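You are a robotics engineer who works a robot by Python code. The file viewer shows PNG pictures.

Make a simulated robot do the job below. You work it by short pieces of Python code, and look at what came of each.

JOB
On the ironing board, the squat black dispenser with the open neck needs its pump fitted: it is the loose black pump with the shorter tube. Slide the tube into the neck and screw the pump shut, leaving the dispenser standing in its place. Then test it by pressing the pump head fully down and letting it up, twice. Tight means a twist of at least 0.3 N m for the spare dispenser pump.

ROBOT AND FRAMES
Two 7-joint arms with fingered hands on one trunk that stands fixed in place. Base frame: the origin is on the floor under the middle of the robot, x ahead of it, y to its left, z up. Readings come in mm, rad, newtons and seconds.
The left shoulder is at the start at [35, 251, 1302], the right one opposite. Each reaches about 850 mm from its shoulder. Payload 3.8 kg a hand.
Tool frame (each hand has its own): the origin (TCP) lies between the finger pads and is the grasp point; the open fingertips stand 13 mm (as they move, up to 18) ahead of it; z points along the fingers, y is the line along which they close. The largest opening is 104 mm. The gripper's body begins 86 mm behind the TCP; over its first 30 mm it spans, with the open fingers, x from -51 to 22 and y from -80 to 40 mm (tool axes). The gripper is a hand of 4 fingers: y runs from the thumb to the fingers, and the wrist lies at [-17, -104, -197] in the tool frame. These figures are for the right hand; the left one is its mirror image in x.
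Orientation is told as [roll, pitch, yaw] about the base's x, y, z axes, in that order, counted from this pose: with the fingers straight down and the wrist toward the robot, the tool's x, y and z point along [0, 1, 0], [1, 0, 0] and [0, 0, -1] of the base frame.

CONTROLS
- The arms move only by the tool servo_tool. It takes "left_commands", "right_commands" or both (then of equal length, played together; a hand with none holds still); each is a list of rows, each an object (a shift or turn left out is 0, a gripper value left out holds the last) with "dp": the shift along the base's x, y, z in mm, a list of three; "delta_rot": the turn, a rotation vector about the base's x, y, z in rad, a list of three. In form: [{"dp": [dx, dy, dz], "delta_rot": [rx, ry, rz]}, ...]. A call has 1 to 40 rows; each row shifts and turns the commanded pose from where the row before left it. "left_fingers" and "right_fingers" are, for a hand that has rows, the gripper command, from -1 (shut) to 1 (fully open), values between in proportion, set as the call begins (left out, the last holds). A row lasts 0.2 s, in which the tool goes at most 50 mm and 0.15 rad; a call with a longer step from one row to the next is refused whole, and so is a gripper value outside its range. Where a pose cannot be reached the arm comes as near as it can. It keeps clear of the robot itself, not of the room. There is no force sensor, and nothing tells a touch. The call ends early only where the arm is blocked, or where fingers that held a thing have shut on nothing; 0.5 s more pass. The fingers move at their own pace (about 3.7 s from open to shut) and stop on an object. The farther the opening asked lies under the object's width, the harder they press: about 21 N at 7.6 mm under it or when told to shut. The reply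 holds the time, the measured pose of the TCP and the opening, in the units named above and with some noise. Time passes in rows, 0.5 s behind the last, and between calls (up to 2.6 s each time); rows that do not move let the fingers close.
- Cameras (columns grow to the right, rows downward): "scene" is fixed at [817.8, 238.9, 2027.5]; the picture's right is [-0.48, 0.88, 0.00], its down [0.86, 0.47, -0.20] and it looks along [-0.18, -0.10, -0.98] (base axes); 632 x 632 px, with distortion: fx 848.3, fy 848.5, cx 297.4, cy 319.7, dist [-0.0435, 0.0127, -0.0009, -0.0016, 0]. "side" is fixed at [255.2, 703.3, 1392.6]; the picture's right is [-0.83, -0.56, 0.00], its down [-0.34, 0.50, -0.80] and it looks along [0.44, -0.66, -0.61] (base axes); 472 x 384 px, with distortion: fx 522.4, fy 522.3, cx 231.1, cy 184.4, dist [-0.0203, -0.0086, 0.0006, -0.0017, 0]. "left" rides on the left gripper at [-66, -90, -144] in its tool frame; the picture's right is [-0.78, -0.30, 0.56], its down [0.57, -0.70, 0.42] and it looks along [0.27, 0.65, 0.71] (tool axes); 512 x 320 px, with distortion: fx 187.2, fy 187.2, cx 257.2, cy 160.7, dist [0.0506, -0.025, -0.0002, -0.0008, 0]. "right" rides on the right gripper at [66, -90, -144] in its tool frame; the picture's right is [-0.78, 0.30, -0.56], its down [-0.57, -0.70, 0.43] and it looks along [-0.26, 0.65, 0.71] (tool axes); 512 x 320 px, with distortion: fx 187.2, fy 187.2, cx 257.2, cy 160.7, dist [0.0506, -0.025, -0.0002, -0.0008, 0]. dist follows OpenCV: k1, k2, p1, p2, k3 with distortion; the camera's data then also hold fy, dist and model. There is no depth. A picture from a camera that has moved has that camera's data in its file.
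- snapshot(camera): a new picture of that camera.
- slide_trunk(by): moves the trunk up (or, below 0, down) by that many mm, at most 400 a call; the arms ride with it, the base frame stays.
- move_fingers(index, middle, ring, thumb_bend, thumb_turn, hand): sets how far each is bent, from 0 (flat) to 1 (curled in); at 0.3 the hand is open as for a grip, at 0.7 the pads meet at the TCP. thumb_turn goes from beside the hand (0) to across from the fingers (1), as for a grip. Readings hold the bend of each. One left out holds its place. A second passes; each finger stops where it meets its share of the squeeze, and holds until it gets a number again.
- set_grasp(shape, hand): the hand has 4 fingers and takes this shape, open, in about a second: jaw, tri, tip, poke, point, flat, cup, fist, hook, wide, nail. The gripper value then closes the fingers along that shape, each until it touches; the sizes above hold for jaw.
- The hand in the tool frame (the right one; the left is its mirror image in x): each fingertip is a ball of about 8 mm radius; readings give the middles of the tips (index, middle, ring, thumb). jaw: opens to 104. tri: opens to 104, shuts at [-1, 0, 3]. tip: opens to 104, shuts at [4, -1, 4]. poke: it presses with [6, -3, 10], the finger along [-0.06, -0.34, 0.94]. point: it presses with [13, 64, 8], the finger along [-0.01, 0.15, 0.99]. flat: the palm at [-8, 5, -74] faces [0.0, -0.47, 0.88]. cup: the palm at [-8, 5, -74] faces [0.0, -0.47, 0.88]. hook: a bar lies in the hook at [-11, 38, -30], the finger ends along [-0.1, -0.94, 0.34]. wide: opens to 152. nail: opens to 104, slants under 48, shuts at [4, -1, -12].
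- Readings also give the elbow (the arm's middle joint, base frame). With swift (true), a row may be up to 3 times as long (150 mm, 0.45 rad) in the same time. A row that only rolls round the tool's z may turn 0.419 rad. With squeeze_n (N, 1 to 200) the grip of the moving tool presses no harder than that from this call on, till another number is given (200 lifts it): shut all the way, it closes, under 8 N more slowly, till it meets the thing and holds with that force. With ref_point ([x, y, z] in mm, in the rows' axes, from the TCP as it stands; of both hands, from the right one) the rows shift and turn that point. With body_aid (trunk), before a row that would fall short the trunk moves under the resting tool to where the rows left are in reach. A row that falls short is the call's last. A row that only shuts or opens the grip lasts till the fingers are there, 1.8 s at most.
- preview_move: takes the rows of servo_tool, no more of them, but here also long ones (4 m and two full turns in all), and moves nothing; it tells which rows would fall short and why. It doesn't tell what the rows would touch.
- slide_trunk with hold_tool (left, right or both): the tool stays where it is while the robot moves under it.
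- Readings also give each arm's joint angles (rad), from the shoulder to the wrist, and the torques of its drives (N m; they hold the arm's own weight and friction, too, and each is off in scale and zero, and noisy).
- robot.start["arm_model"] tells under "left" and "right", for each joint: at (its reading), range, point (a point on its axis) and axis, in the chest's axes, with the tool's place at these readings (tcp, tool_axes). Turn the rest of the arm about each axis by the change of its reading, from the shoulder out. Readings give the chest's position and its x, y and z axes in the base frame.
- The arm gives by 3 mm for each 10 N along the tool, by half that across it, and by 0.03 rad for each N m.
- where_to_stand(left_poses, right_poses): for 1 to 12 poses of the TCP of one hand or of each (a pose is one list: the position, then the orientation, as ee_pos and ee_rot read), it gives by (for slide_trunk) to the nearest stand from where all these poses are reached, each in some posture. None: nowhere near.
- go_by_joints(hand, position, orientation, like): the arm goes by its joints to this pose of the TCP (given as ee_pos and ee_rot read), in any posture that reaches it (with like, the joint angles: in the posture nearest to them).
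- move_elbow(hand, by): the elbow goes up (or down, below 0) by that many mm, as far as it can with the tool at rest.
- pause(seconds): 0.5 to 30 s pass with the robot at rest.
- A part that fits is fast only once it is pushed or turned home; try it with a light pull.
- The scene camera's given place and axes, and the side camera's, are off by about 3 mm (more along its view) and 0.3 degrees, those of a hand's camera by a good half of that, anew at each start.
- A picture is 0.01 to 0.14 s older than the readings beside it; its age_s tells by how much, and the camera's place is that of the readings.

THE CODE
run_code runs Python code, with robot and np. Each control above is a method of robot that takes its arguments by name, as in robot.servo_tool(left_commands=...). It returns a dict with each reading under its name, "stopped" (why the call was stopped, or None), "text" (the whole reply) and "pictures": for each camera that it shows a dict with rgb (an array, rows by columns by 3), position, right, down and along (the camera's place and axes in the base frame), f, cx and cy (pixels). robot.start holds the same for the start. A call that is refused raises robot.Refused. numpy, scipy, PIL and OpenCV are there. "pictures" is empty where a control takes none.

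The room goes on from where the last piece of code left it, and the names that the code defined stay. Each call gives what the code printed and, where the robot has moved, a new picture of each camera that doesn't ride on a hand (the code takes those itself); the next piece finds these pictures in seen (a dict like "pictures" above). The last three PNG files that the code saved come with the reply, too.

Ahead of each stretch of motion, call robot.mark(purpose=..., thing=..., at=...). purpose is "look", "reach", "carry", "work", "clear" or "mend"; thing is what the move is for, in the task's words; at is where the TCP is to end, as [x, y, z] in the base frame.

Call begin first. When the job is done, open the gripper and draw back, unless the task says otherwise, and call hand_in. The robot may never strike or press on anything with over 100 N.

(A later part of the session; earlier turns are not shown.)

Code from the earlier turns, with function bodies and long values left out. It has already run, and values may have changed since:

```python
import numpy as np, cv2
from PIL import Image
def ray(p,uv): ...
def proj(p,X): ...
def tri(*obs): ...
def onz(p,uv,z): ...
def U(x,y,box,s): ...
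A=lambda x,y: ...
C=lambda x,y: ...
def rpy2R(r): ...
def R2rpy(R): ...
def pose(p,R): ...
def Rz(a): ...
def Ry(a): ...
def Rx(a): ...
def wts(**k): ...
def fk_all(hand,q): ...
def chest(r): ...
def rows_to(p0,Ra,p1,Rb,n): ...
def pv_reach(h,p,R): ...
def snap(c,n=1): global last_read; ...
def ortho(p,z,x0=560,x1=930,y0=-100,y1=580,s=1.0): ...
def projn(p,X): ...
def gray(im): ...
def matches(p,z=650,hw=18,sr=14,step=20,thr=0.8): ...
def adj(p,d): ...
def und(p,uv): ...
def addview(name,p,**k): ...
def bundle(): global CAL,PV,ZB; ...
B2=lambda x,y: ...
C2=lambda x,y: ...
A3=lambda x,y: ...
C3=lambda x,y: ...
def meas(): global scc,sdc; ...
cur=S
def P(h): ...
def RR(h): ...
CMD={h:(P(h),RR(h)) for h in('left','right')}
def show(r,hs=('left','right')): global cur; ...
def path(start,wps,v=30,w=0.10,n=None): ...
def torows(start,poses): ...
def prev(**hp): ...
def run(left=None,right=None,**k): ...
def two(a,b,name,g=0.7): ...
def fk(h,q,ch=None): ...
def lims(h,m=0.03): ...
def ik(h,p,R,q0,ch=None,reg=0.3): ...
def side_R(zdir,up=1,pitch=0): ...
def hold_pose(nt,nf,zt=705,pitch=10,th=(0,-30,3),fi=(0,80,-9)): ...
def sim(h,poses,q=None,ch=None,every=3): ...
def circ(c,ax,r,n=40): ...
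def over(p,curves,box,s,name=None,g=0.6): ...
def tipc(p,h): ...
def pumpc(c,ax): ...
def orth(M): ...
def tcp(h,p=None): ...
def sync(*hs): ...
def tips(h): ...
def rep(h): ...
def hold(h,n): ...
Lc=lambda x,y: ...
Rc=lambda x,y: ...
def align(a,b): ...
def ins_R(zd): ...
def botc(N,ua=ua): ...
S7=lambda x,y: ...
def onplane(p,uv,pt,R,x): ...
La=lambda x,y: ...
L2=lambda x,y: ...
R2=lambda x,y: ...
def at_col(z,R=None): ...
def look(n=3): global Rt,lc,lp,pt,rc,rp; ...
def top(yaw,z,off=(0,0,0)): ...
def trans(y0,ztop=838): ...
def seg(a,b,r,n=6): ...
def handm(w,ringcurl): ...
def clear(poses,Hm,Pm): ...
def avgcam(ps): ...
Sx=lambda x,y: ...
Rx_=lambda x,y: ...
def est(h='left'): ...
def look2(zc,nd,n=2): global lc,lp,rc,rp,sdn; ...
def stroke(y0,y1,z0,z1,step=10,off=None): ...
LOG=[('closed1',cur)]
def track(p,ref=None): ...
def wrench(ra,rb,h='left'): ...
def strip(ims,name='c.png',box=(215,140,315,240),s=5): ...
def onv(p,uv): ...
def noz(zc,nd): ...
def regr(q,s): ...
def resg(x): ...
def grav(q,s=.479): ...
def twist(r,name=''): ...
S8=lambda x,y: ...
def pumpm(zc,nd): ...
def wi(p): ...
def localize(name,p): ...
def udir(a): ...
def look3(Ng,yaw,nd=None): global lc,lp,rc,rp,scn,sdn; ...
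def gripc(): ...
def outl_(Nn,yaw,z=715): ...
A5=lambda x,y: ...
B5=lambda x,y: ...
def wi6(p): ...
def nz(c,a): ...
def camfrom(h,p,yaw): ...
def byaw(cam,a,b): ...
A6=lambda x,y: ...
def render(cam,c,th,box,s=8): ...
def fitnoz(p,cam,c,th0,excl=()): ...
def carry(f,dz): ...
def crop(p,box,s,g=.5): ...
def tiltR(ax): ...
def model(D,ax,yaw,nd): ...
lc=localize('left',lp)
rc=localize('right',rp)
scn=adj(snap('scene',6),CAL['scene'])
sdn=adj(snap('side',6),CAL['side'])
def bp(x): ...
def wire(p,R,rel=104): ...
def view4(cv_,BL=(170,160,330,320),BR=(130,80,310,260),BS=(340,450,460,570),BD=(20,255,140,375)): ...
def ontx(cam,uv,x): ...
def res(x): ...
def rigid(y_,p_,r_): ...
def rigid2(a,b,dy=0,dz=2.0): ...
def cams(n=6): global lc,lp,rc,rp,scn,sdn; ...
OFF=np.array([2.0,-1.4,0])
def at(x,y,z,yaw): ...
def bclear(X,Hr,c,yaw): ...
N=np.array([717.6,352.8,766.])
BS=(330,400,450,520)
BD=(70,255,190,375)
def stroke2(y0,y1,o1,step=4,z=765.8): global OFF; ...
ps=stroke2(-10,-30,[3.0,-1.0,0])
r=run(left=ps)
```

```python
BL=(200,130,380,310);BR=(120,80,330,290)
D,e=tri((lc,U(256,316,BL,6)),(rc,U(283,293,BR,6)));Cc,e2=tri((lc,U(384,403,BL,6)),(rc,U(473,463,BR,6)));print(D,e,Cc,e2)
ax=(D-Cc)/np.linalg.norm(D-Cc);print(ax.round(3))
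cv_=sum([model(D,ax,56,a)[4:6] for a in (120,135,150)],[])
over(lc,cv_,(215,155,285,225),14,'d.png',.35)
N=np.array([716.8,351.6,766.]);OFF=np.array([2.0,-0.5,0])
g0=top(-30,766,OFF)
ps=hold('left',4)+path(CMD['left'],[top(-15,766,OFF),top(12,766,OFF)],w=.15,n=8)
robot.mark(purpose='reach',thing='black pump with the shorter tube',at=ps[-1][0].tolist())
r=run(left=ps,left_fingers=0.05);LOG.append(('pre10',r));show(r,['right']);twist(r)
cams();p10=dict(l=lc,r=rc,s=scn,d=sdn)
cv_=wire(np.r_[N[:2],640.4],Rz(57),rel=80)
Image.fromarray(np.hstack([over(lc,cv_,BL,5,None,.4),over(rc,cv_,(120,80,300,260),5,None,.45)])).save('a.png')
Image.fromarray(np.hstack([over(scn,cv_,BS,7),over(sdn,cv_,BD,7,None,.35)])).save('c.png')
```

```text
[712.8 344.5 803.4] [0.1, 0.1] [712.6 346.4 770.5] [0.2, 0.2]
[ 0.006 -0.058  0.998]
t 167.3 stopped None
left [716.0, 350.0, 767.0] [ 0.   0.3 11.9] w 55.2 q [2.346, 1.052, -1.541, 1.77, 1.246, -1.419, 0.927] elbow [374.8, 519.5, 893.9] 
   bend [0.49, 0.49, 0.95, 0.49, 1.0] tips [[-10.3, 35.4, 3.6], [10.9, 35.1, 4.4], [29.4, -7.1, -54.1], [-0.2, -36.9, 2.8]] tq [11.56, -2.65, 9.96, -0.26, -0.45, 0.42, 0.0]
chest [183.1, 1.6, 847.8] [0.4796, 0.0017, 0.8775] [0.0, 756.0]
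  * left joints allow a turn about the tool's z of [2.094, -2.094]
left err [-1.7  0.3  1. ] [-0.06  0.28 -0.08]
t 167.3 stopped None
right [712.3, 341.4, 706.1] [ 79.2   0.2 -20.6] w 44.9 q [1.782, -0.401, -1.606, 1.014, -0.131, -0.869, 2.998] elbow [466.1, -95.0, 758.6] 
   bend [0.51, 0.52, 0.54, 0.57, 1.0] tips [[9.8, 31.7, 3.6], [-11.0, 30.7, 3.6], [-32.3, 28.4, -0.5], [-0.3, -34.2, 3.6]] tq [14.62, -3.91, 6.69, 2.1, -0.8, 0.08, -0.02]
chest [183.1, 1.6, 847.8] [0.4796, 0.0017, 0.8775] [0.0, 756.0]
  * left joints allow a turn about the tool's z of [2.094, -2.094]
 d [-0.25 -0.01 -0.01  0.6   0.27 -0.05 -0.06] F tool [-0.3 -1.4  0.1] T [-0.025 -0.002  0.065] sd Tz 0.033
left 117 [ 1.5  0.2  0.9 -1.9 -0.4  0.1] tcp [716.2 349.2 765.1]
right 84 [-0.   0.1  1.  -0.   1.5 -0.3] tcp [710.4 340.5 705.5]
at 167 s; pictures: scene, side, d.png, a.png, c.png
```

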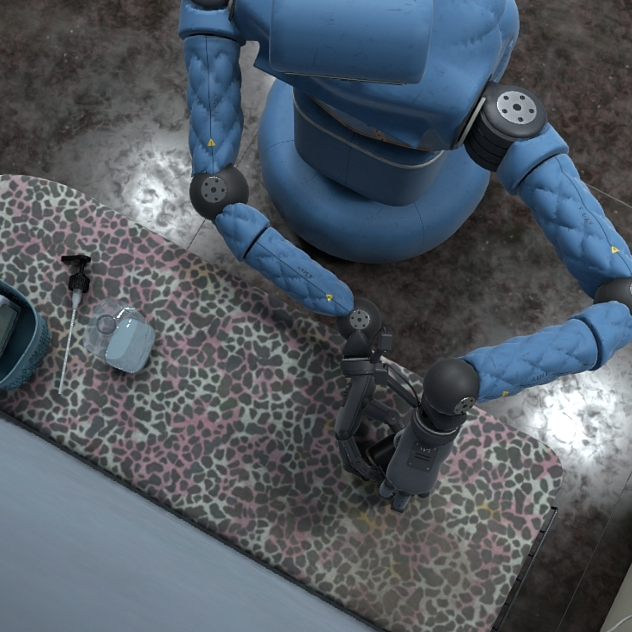

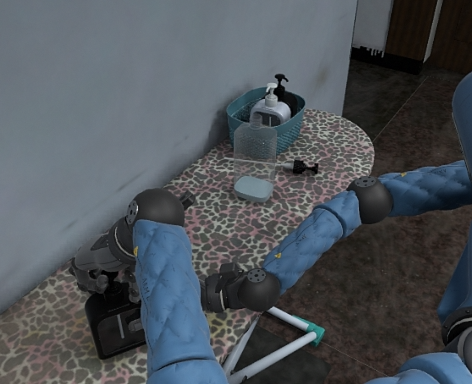

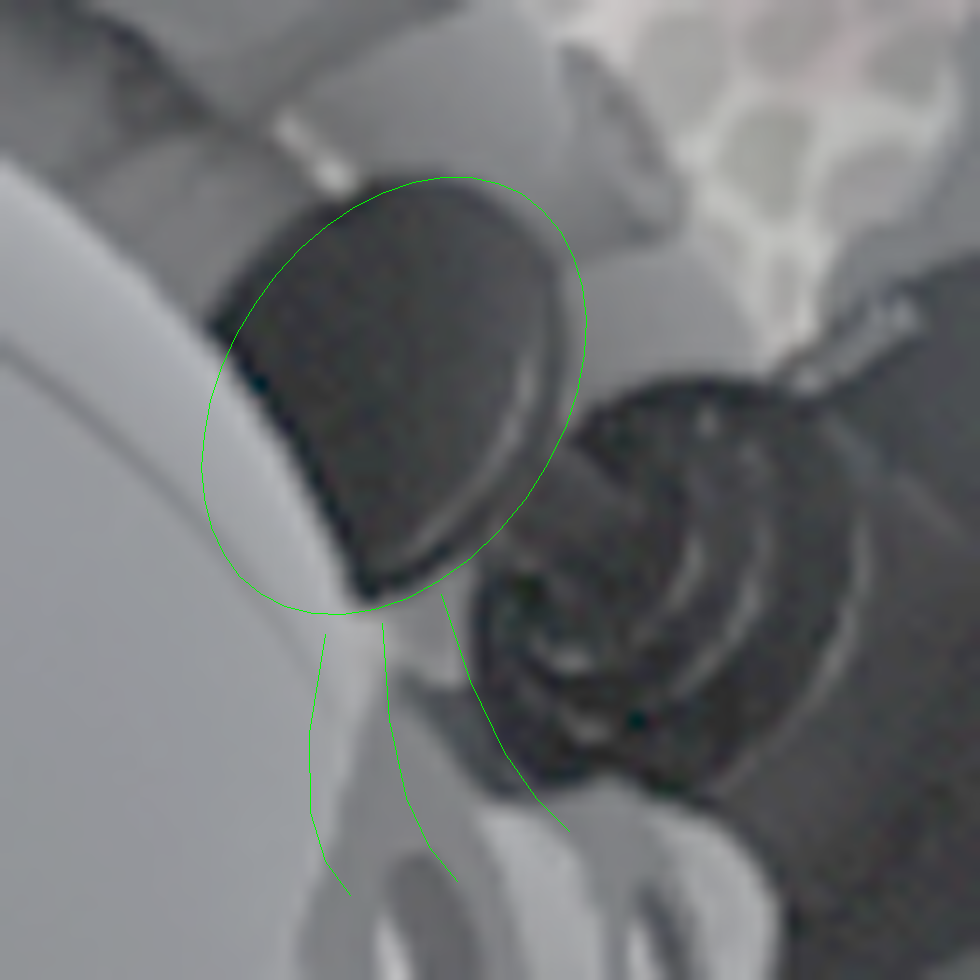

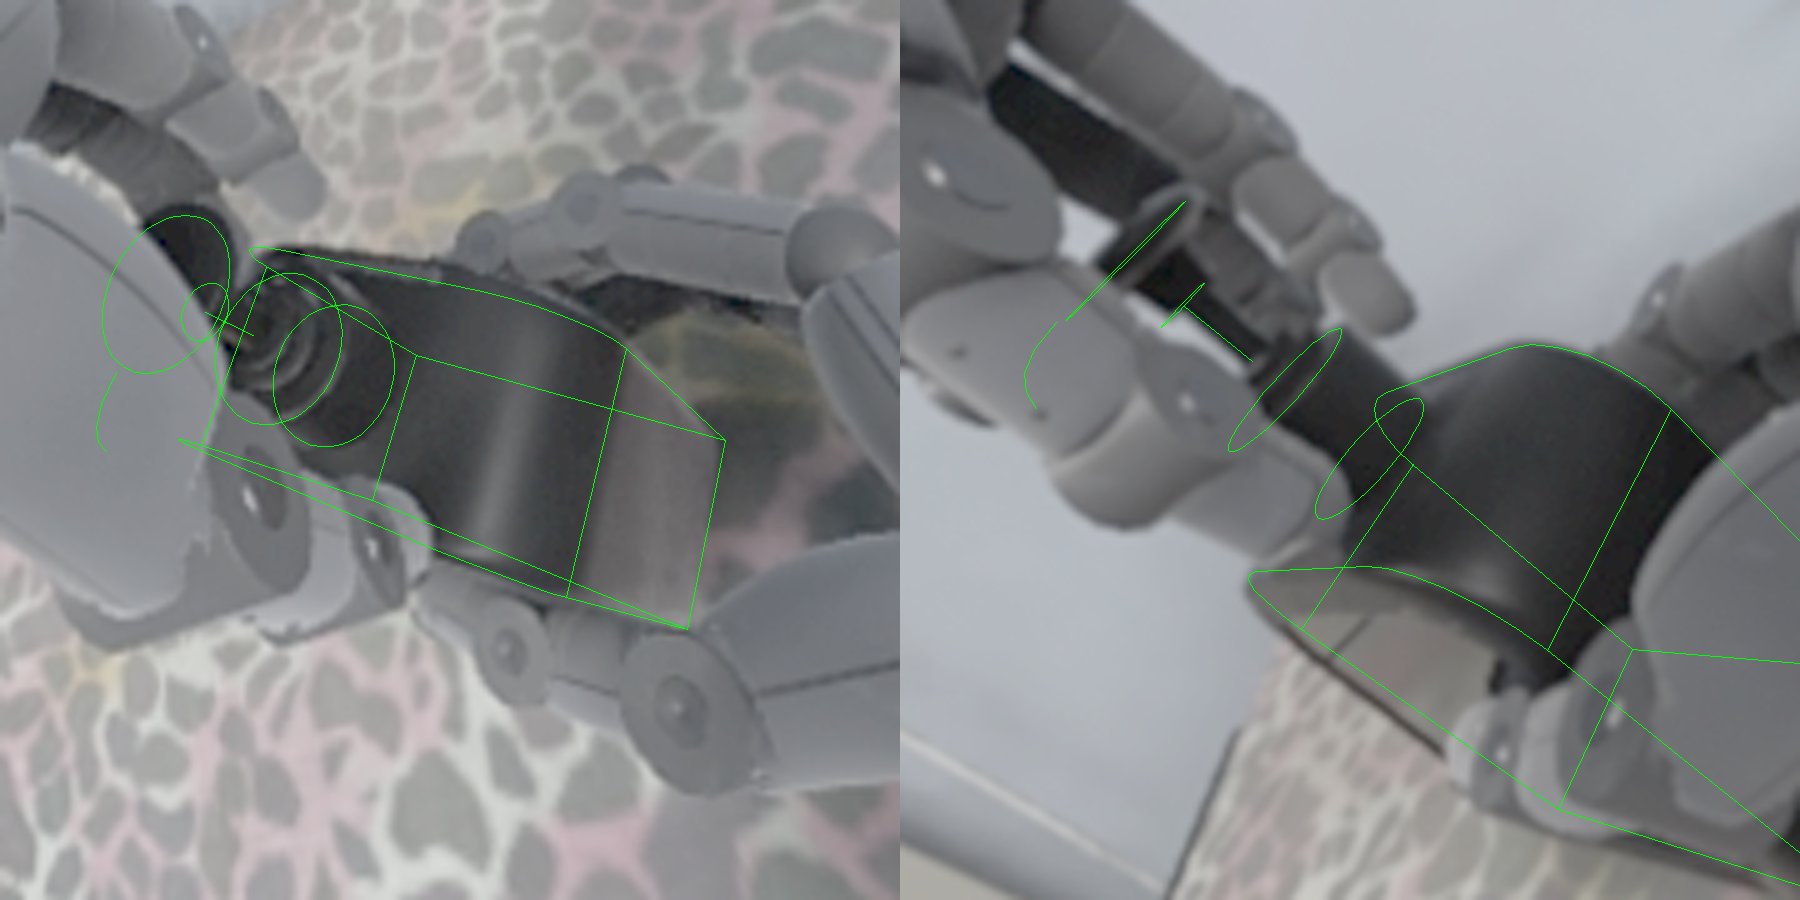

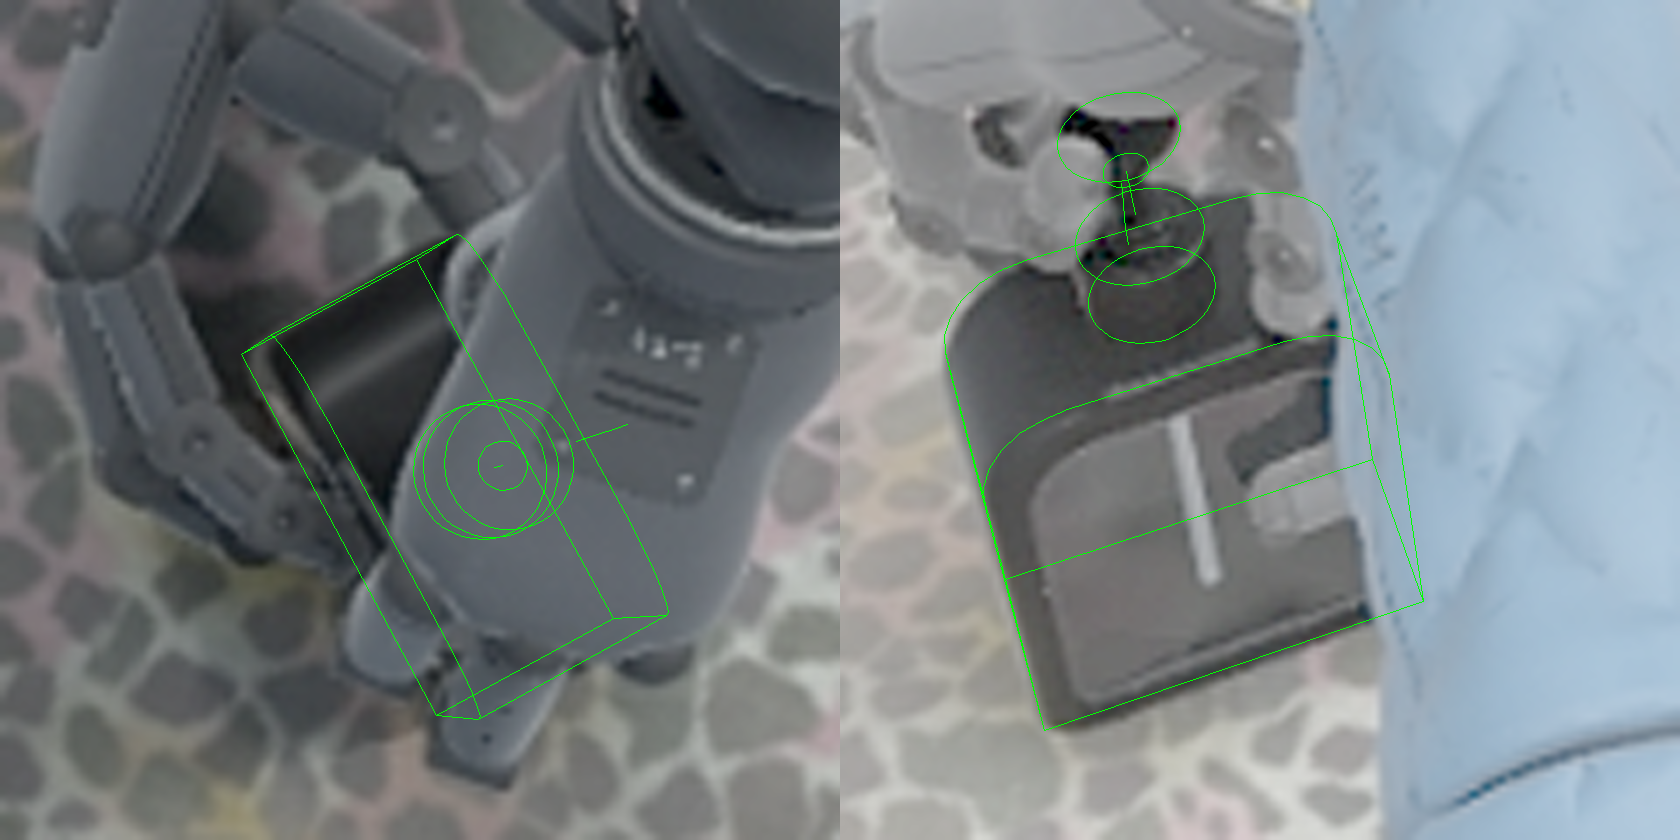

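```python
N=np.array([718.3,351.0,766.]);OFF=np.array([2.5,0,0])
g=top(12,766,OFF)
robot.mark(purpose='reach',thing='black pump with the shorter tube',at=g[0].tolist())
r=run(left=path(CMD['left'],[g],n=2)+[g]*7,left_fingers=-1);LOG.append(('closed10',r));twist(r);gc=gripc()
if 0.5<gc[0]<5.5 and r['left_width']>17:
    ps=stroke2(12,-10,[4.5,0,0],z=766)
    robot.mark(purpose='work',thing='black pump with the shorter tube',at=ps[-1][0].tolist())
    r=run(left=ps);LOG.append(('10a',r));show(r,['right']);twist(r);gc=gripc()
cams();a10=dict(l=lc,r=rc,s=scn,d=sdn)
cv_=wire(np.r_[N[:2],640.4],Rz(57),rel=70)
Image.fromarray(np.hstack([over(lc,cv_,BL,5,None,.4),over(rc,cv_,(120,80,300,260),5,None,.45)])).save('a.png')
```

```text
t 171.0 stopped None
left [719.9, 347.6, 766.4] [ 0.   0.3 11.9] w 19.3 q [2.344, 1.045, -1.541, 1.761, 1.246, -1.417, 0.925] elbow [375.1, 515.9, 898.7] 
   bend [0.63, 0.62, 1.0, 0.61, 1.0] tips [[-8.6, 17.1, 3.6], [10.9, 17.8, 3.9], [30.3, -4.9, -63.6], [-0.3, -20.6, 2.9]] tq [11.9, -2.67, 10.75, -0.48, -0.82, 0.57, 0.07]
chest [183.3, 1.7, 847.7] [0.4797, 0.0017, 0.8774] [0.0, 756.0]
  * left joints allow a turn about the tool's z of [2.094, -2.094]
left err [ 1.1 -1.   0.4] [-0.06  0.28 -0.08]
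 d [ 0.01 -0.06  0.77  0.37 -0.11  0.1   0.01] F tool [-0.2 -0.1 -0.9] T [-0.052  0.011 -0.005] sd Tz 0.033
grip centre [ 1.8 -0.4] 20.3
t 173.0 stopped None
left [717.2, 347.0, 767.5] [ 0.  -0.1 -9.4] w 19.0 q [2.306, 1.098, -1.499, 1.707, 1.426, -1.255, 0.478] elbow [362.6, 522.4, 886.1] 
   bend [0.63, 0.63, 1.0, 0.61, 0.98] tips [[-8.6, 17.1, 3.6], [10.6, 16.7, 2.9], [29.6, -4.0, -64.4], [-4.9, -19.7, 3.1]] tq [11.04, -3.66, 10.41, 0.37, 0.58, 0.78, -0.08]
chest [183.1, 2.5, 849.1] [0.4777, 0.0017, 0.8785] [0.0, 756.0]
  * left joints allow a turn about the tool's z of [1.745, -2.443]
left err [-0.3  0.4  1.5] [-0.02 -0.11  0.6 ]
t 173.0 stopped None
right [710.8, 339.2, 706.0] [ 79.3   0.2 -21.5] w 45.4 q [1.777, -0.408, -1.606, 1.005, -0.136, -0.881, 3.005] elbow [468.2, -96.5, 758.6] 
   bend [0.52, 0.53, 0.55, 0.57, 1.0] tips [[9.8, 31.2, 4.1], [-11.5, 29.7, 3.0], [-32.1, 27.7, 0.2], [-0.4, -35.6, 2.6]] tq [13.07, -5.83, 5.61, 2.72, -0.53, 0.78, -0.2]
chest [183.1, 2.5, 849.1] [0.4777, 0.0017, 0.8785] [0.0, 756.0]
  * left joints allow a turn about the tool's z of [1.745, -2.443]
 d [-0.61 -1.2   0.26  1.08  0.92  0.12 -0.14] F tool [-3.  -1.5  0.2] T [ 0.015 -0.028  0.3  ] sd Tz 0.034
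grip centre [ 0.6 -0.6] 19.9
left 157 [ 0.5 -0.6 -0.4  0.2 -1.3  0.3] tcp [717.4 346.6 765.5]
right 88 [-1.7  1.   0.1 -2.4  1.5  0.4] tcp [711.1 339.7 706.1]
at 173 s; pictures: scene, side, a.png
```

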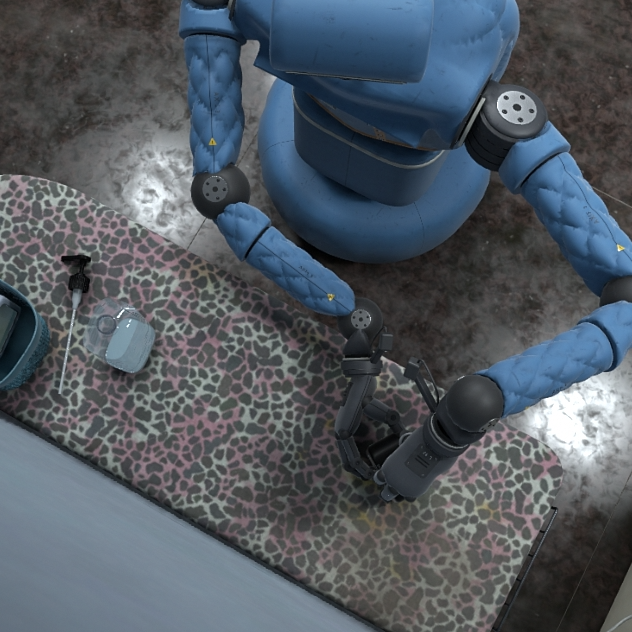

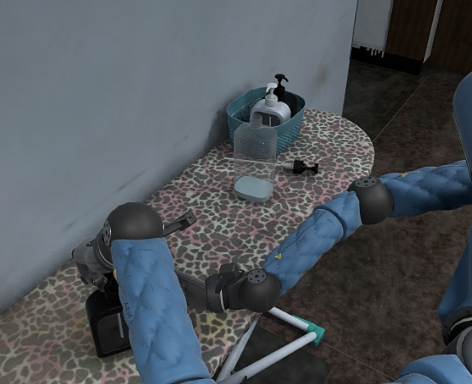

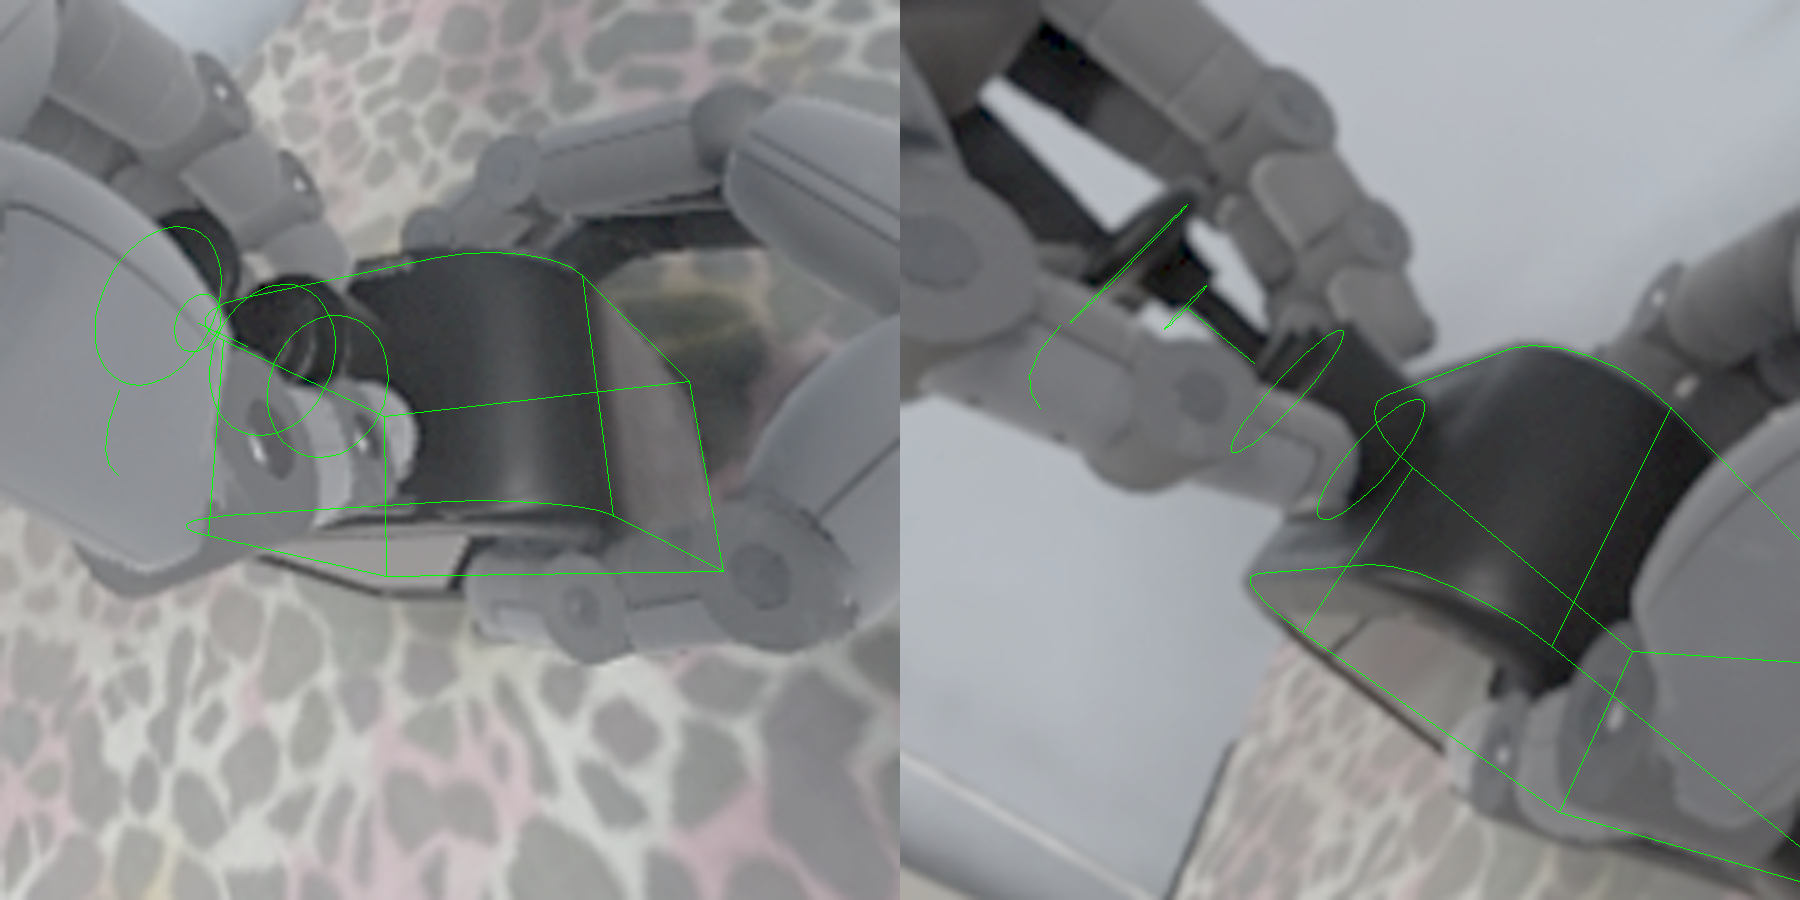

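```python
ps=stroke2(-10,-24,[5.0,0,0],z=766)
robot.mark(purpose='work',thing='black pump with the shorter tube',at=ps[-1][0].tolist())
r=run(left=ps);LOG.append(('10b',r));show(r,['right']);twist(r);gc=gripc()
cams();b10=dict(l=lc,r=rc,s=scn,d=sdn)
cv_=wire(np.r_[N[:2],640.4],Rz(57),rel=60)
Image.fromarray(np.hstack([over(lc,cv_,BL,5,None,.4),over(rc,cv_,(120,80,300,260),5,None,.45)])).save('a.png')
```

```text
t 174.5 stopped None
left [714.9, 344.2, 766.3] [ -0.2  -0.2 -23.7] w 19.2 q [2.295, 1.105, -1.492, 1.635, 1.606, -1.201, 0.143] elbow [360.7, 523.3, 882.6] 
   bend [0.7, 0.6, 1.0, 0.61, 1.0] tips [[-7.9, 10.4, 2.0], [11.2, 19.4, 5.4], [29.6, -4.0, -64.4], [0.4, -17.7, 2.5]] tq [12.56, -0.9, 10.97, -1.3, -1.45, 0.91, -0.28]
chest [183.3, 2.3, 848.6] [0.4783, 0.0016, 0.8782] [0.0, 756.0]
  * left joints allow a turn about the tool's z of [1.571, -2.793]
left err [-1.4 -2.2  0.3] [-0.3  -0.12  0.28]
t 174.5 stopped None
right [711.8, 341.4, 705.9] [ 79.1   0.3 -21.2] w 45.1 q [1.78, -0.414, -1.604, 0.997, -0.127, -0.874, 2.998] elbow [467.1, -94.3, 760.0] 
   bend [0.52, 0.53, 0.55, 0.57, 1.0] tips [[9.8, 31.2, 4.1], [-11.5, 29.7, 3.0], [-32.1, 27.7, 0.2], [-0.4, -35.6, 2.6]] tq [13.21, -5.12, 5.64, 2.82, -0.41, 0.5, -0.23]
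chest [183.3, 2.3, 848.6] [0.4783, 0.0016, 0.8782] [0.0, 756.0]
  * left joints allow a turn about the tool's z of [1.571, -2.793]
 d [ 0.86  1.53  0.79 -0.67 -1.42  0.2  -0.34] F tool [ 5.4  1.4 -1.1] T [-0.003  0.07   0.168] sd Tz 0.034
grip centre [8.7 0. ] 19.5
left 191 [ 1.1 -0.3  1.3 -0.4 -1.4 -0.7] tcp [715.1 344.1 765.3]
right 86 [-1.2  0.9  0.6 -1.4  2.1  0.5] tcp [711.1 341.5 706.2]
at 175 s; pictures: scene, side, a.png
```

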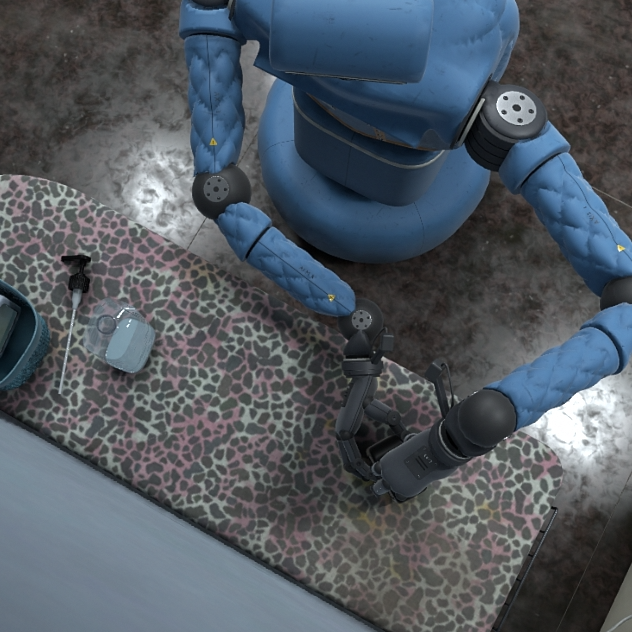

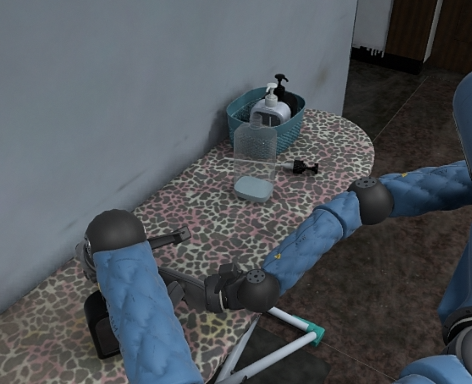

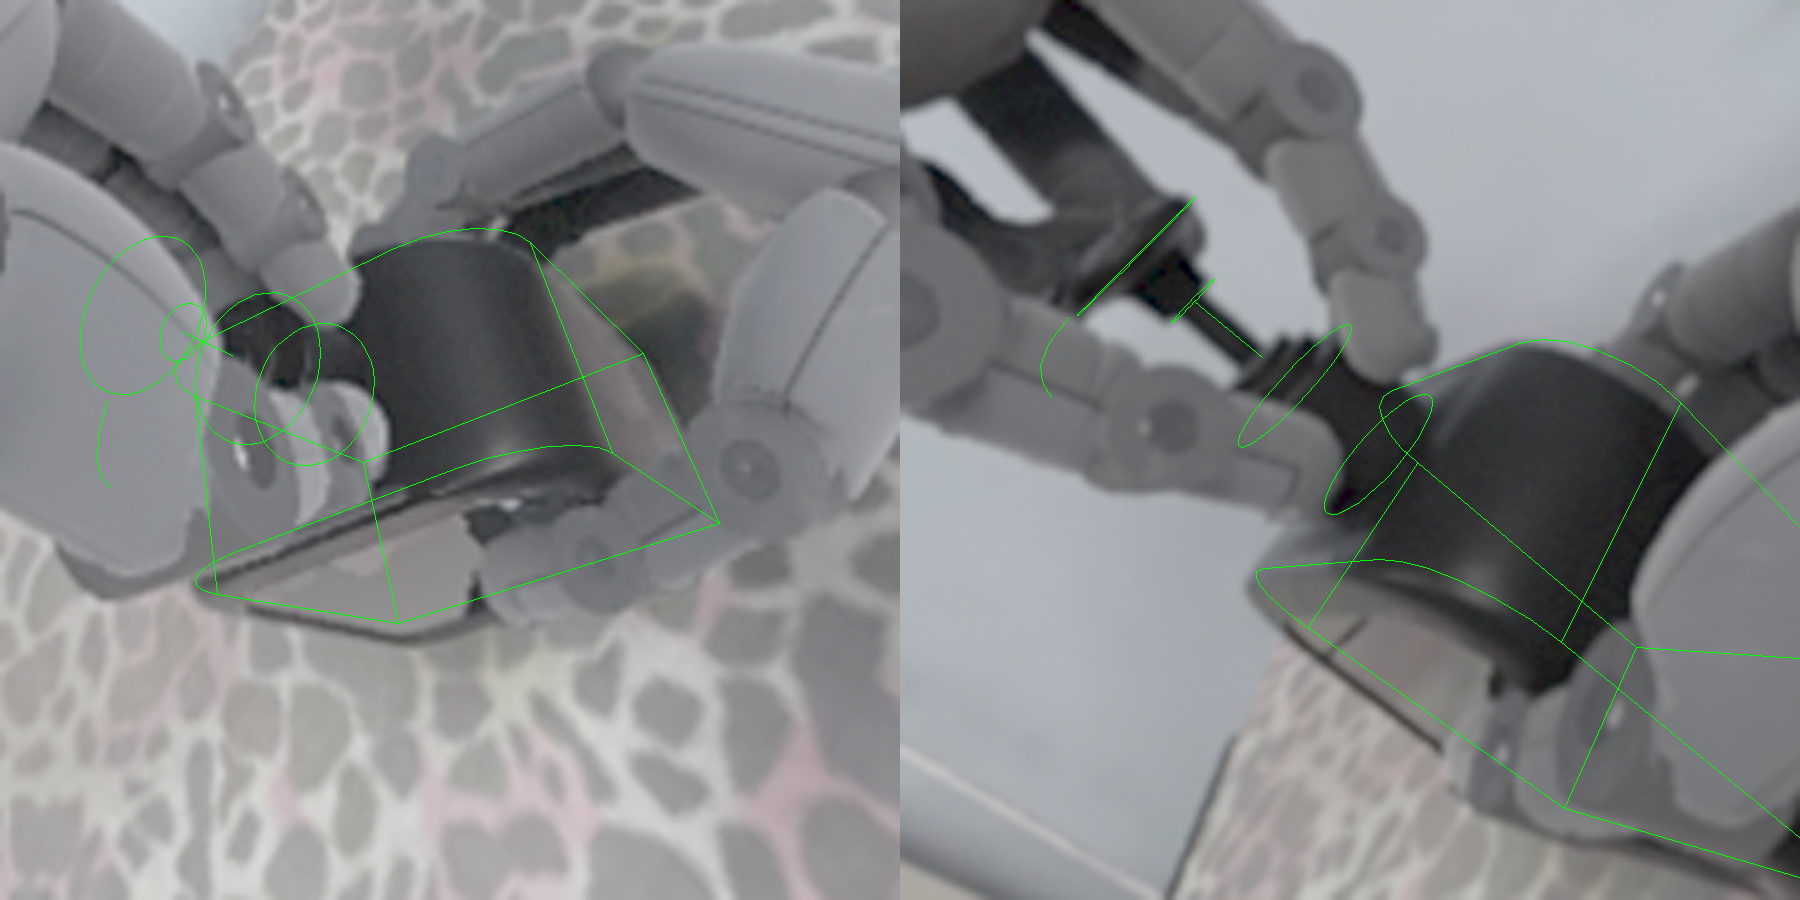

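```python
N=np.array([718.6,351.0,766.])
g=top(-24,800.5,[5.5,13,0])
ps=hold('left',4)+path(CMD['left'],[top(-24,778,[6,3,0]),g],n=6)
t_=prev(left=ps);assert t_.startswith('every'),t_
robot.mark(purpose='reach',thing='black pump with the shorter tube',at=g[0].tolist())
r=run(left=ps,left_fingers=0.4);LOG.append(('pre11',r));show(r,['right']);twist(r)
cams();p11=dict(l=lc,r=rc,s=scn,d=sdn)
cv_=wire(np.r_[N[:2],640.4],Rz(57),rel=65)
Image.fromarray(np.hstack([over(lc,cv_,(220,140,320,240),9,None,.4),over(rc,cv_,(120,70,240,190),7.5,None,.45)])).save('a.png')
Image.fromarray(np.hstack([over(scn,cv_,BS,7),over(sdn,cv_,BD,7,None,.35)])).save('c.png')
```

```text
t 178.1 stopped None
left [703.7, 351.3, 801.3] [  0.1  -0.3 -24. ] w 73.1 q [2.347, 1.112, -1.449, 1.627, 1.637, -1.288, 0.127] elbow [359.2, 528.6, 891.3] 
   bend [0.42, 0.42, 0.95, 0.43, 0.99] tips [[-11.2, 43.4, 3.1], [10.7, 43.9, 4.4], [29.8, -6.9, -53.8], [-0.7, -45.6, 2.7]] tq [11.54, -2.79, 10.42, -0.61, 0.08, 0.62, 0.05]
chest [183.6, 2.6, 848.6] [0.4786, 0.0019, 0.8781] [0.0, 756.0]
  * left joints allow a turn about the tool's z of [1.396, -2.618]
left err [-0.8  0.   0.8] [-0.01 -0.31 -0.01]
t 178.1 stopped None
right [711.7, 340.7, 706.4] [ 79.2   0.3 -20.6] w 45.4 q [1.78, -0.403, -1.606, 1.011, -0.131, -0.867, 3.0] elbow [472.4, -96.8, 759.4] 
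   bend [0.52, 0.53, 0.54, 0.55, 1.0] tips [[9.8, 31.2, 4.1], [-11.5, 29.7, 3.0], [-32.1, 27.7, 0.2], [-0.4, -35.6, 2.6]] tq [14.97, -4.47, 6.94, 2.6, -0.91, 0.06, -0.01]
chest [183.6, 2.6, 848.6] [0.4786, 0.0019, 0.8781] [0.0, 756.0]
  * left joints allow a turn about the tool's z of [1.396, -2.618]
 d [ 0.18  0.15  0.52  0.11  0.11 -0.09 -0.01] F tool [-0.3 -1.  -0.9] T [-0.004 -0.001  0.019] sd Tz 0.034
left 224 [ 1.1  0.5  0.3 -0.6 -1.8 -0.6] tcp [703.7 350.8 799.7]
right 83 [-1.9  0.8  0.2 -2.7  1.2  0.2] tcp [710.4 340.7 705.4]
at 178 s; pictures: scene, side, a.png, c.png
```

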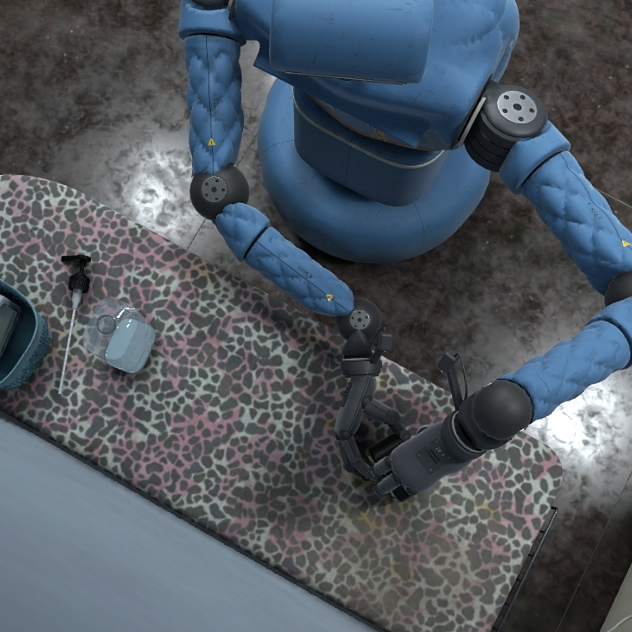

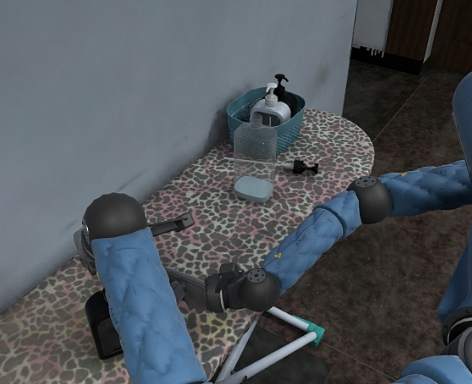

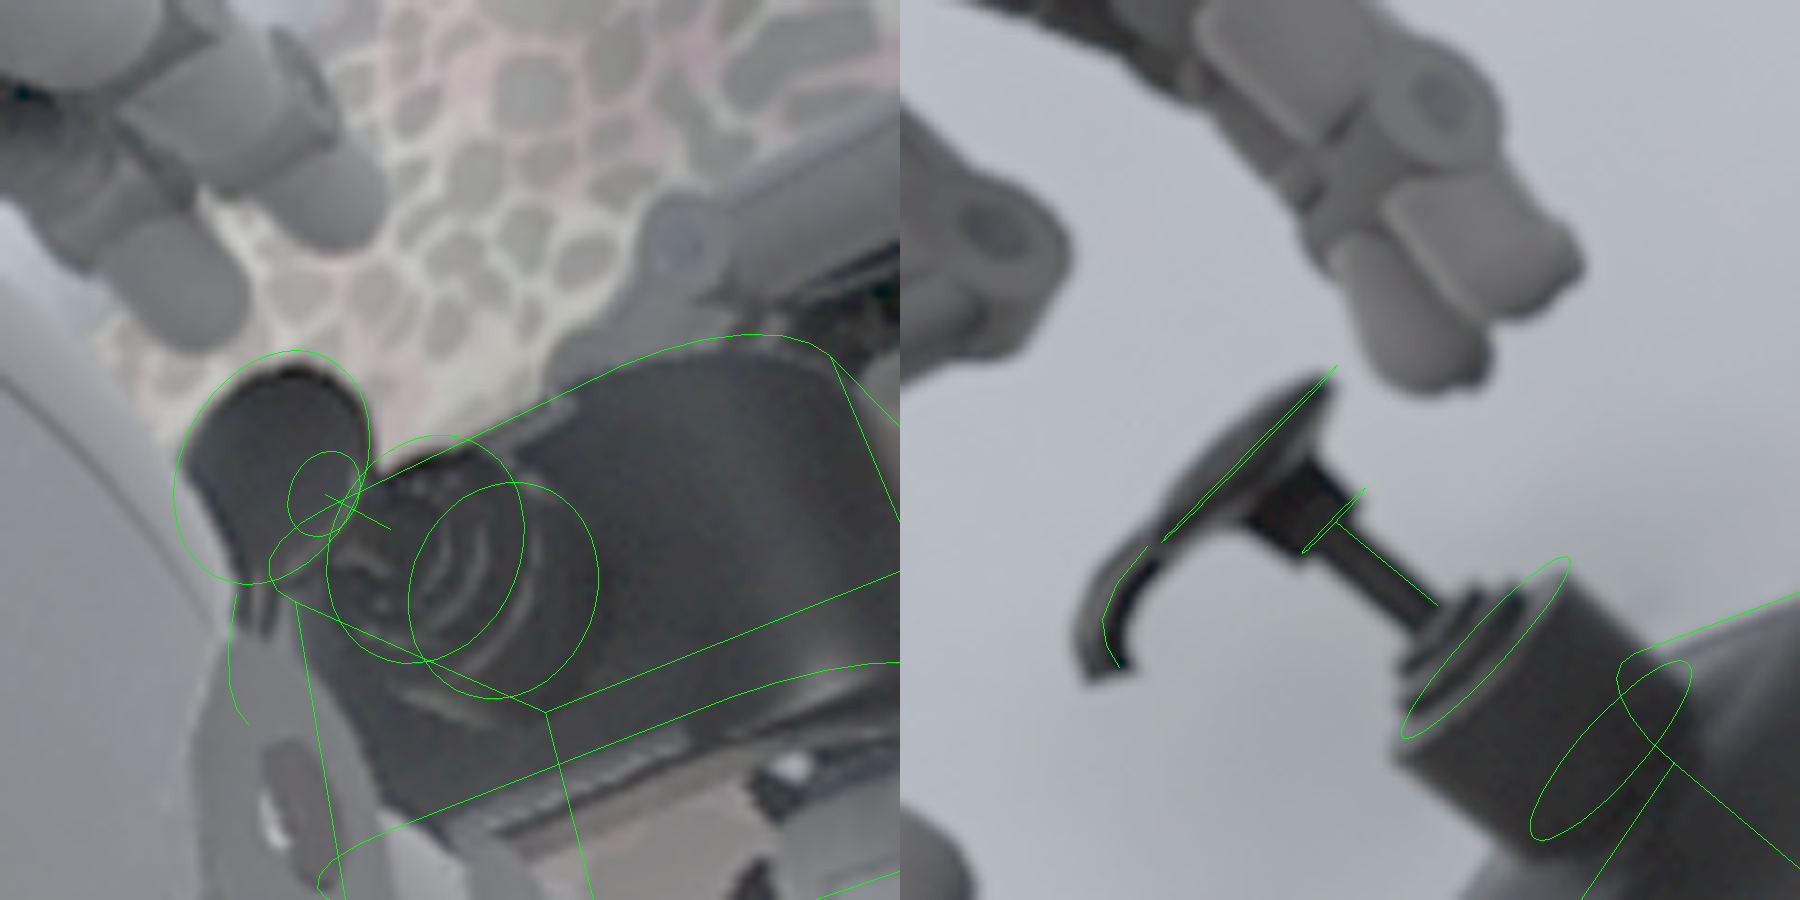

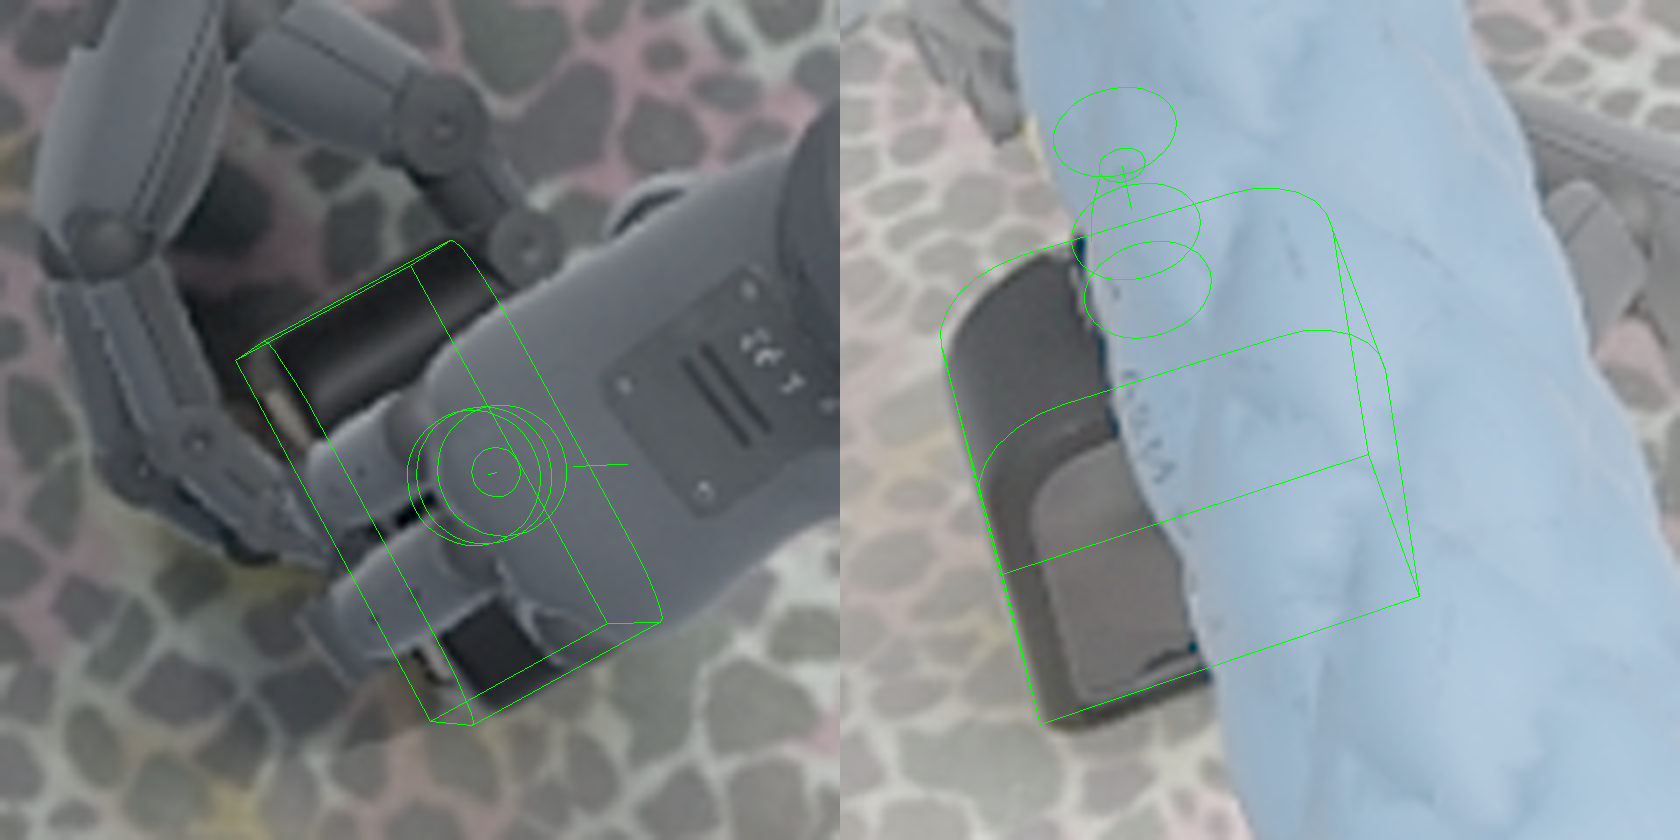

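```python
D,e=tri((lc,U(276,479,(220,140),9)),(rc,U(344,460,(120,70),7.5)));print(D,e)
def ltcp(): return tcp('left',adj(lc,-CAL['left']))
p_,R_=ltcp();print(p_.round(1),(R_.T@(D-p_)).round(1))
robot.mark(purpose='reach',thing='black pump with the shorter tube',at=CMD['left'][0].tolist())
r=robot.move_fingers(ring=0.73,thumb_bend=0.66,hand='left');show(r,['left']);LOG.append(('fork',r));twist(r)
def headview(nd,name='a.png'):
    cams();p_,R_=ltcp()
    cv_=wire(np.r_[D[:2],640.4],Rz(57),rel=nd-57)[6:]+[[p_+R_@np.array(t)] for t in cur['left_fingertips']]
    Image.fromarray(np.hstack([over(lc,cv_,(220,140,320,240),9,None,.4),over(rc,cv_,(110,65,230,185),7.5,None,.45)])).save(name)
headview(131)
```

```text
[716.8 351.4 801.5] [0.3, 0.3]
[703.7 350.8 799.7] [ 5.9 11.7 -1.7]
t 179.4 stopped None
left [703.8, 351.2, 801.2] [  0.1  -0.3 -24. ] w 43.7 q [2.347, 1.112, -1.449, 1.627, 1.637, -1.288, 0.127] elbow [359.2, 528.6, 891.3] 
   bend [0.42, 0.42, 0.87, 0.67, 0.99] tips [[-11.2, 43.4, 3.1], [10.7, 43.9, 4.4], [30.6, -6.8, -37.7], [-4.3, -14.1, 3.2]] tq [11.41, -2.78, 10.44, -0.39, -0.03, 0.64, 0.04]
chest [183.6, 2.6, 848.6] [0.4786, 0.0018, 0.878] [0.0, 756.0]
 d [ 0.05  0.16  0.54  0.33 -0.   -0.07 -0.02] F tool [-0.1 -0.7 -0.6] T [-0.007  0.016  0.013] sd Tz 0.034
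left 241 [ 1.   0.6  0.2 -0.6 -1.9 -0.6] tcp [703.8 350.8 799.6]
right 82 [-1.9  0.8  0.2 -2.8  1.2  0.3] tcp [710.4 340.7 705.4]
at 179 s; pictures: scene, side, a.png
```

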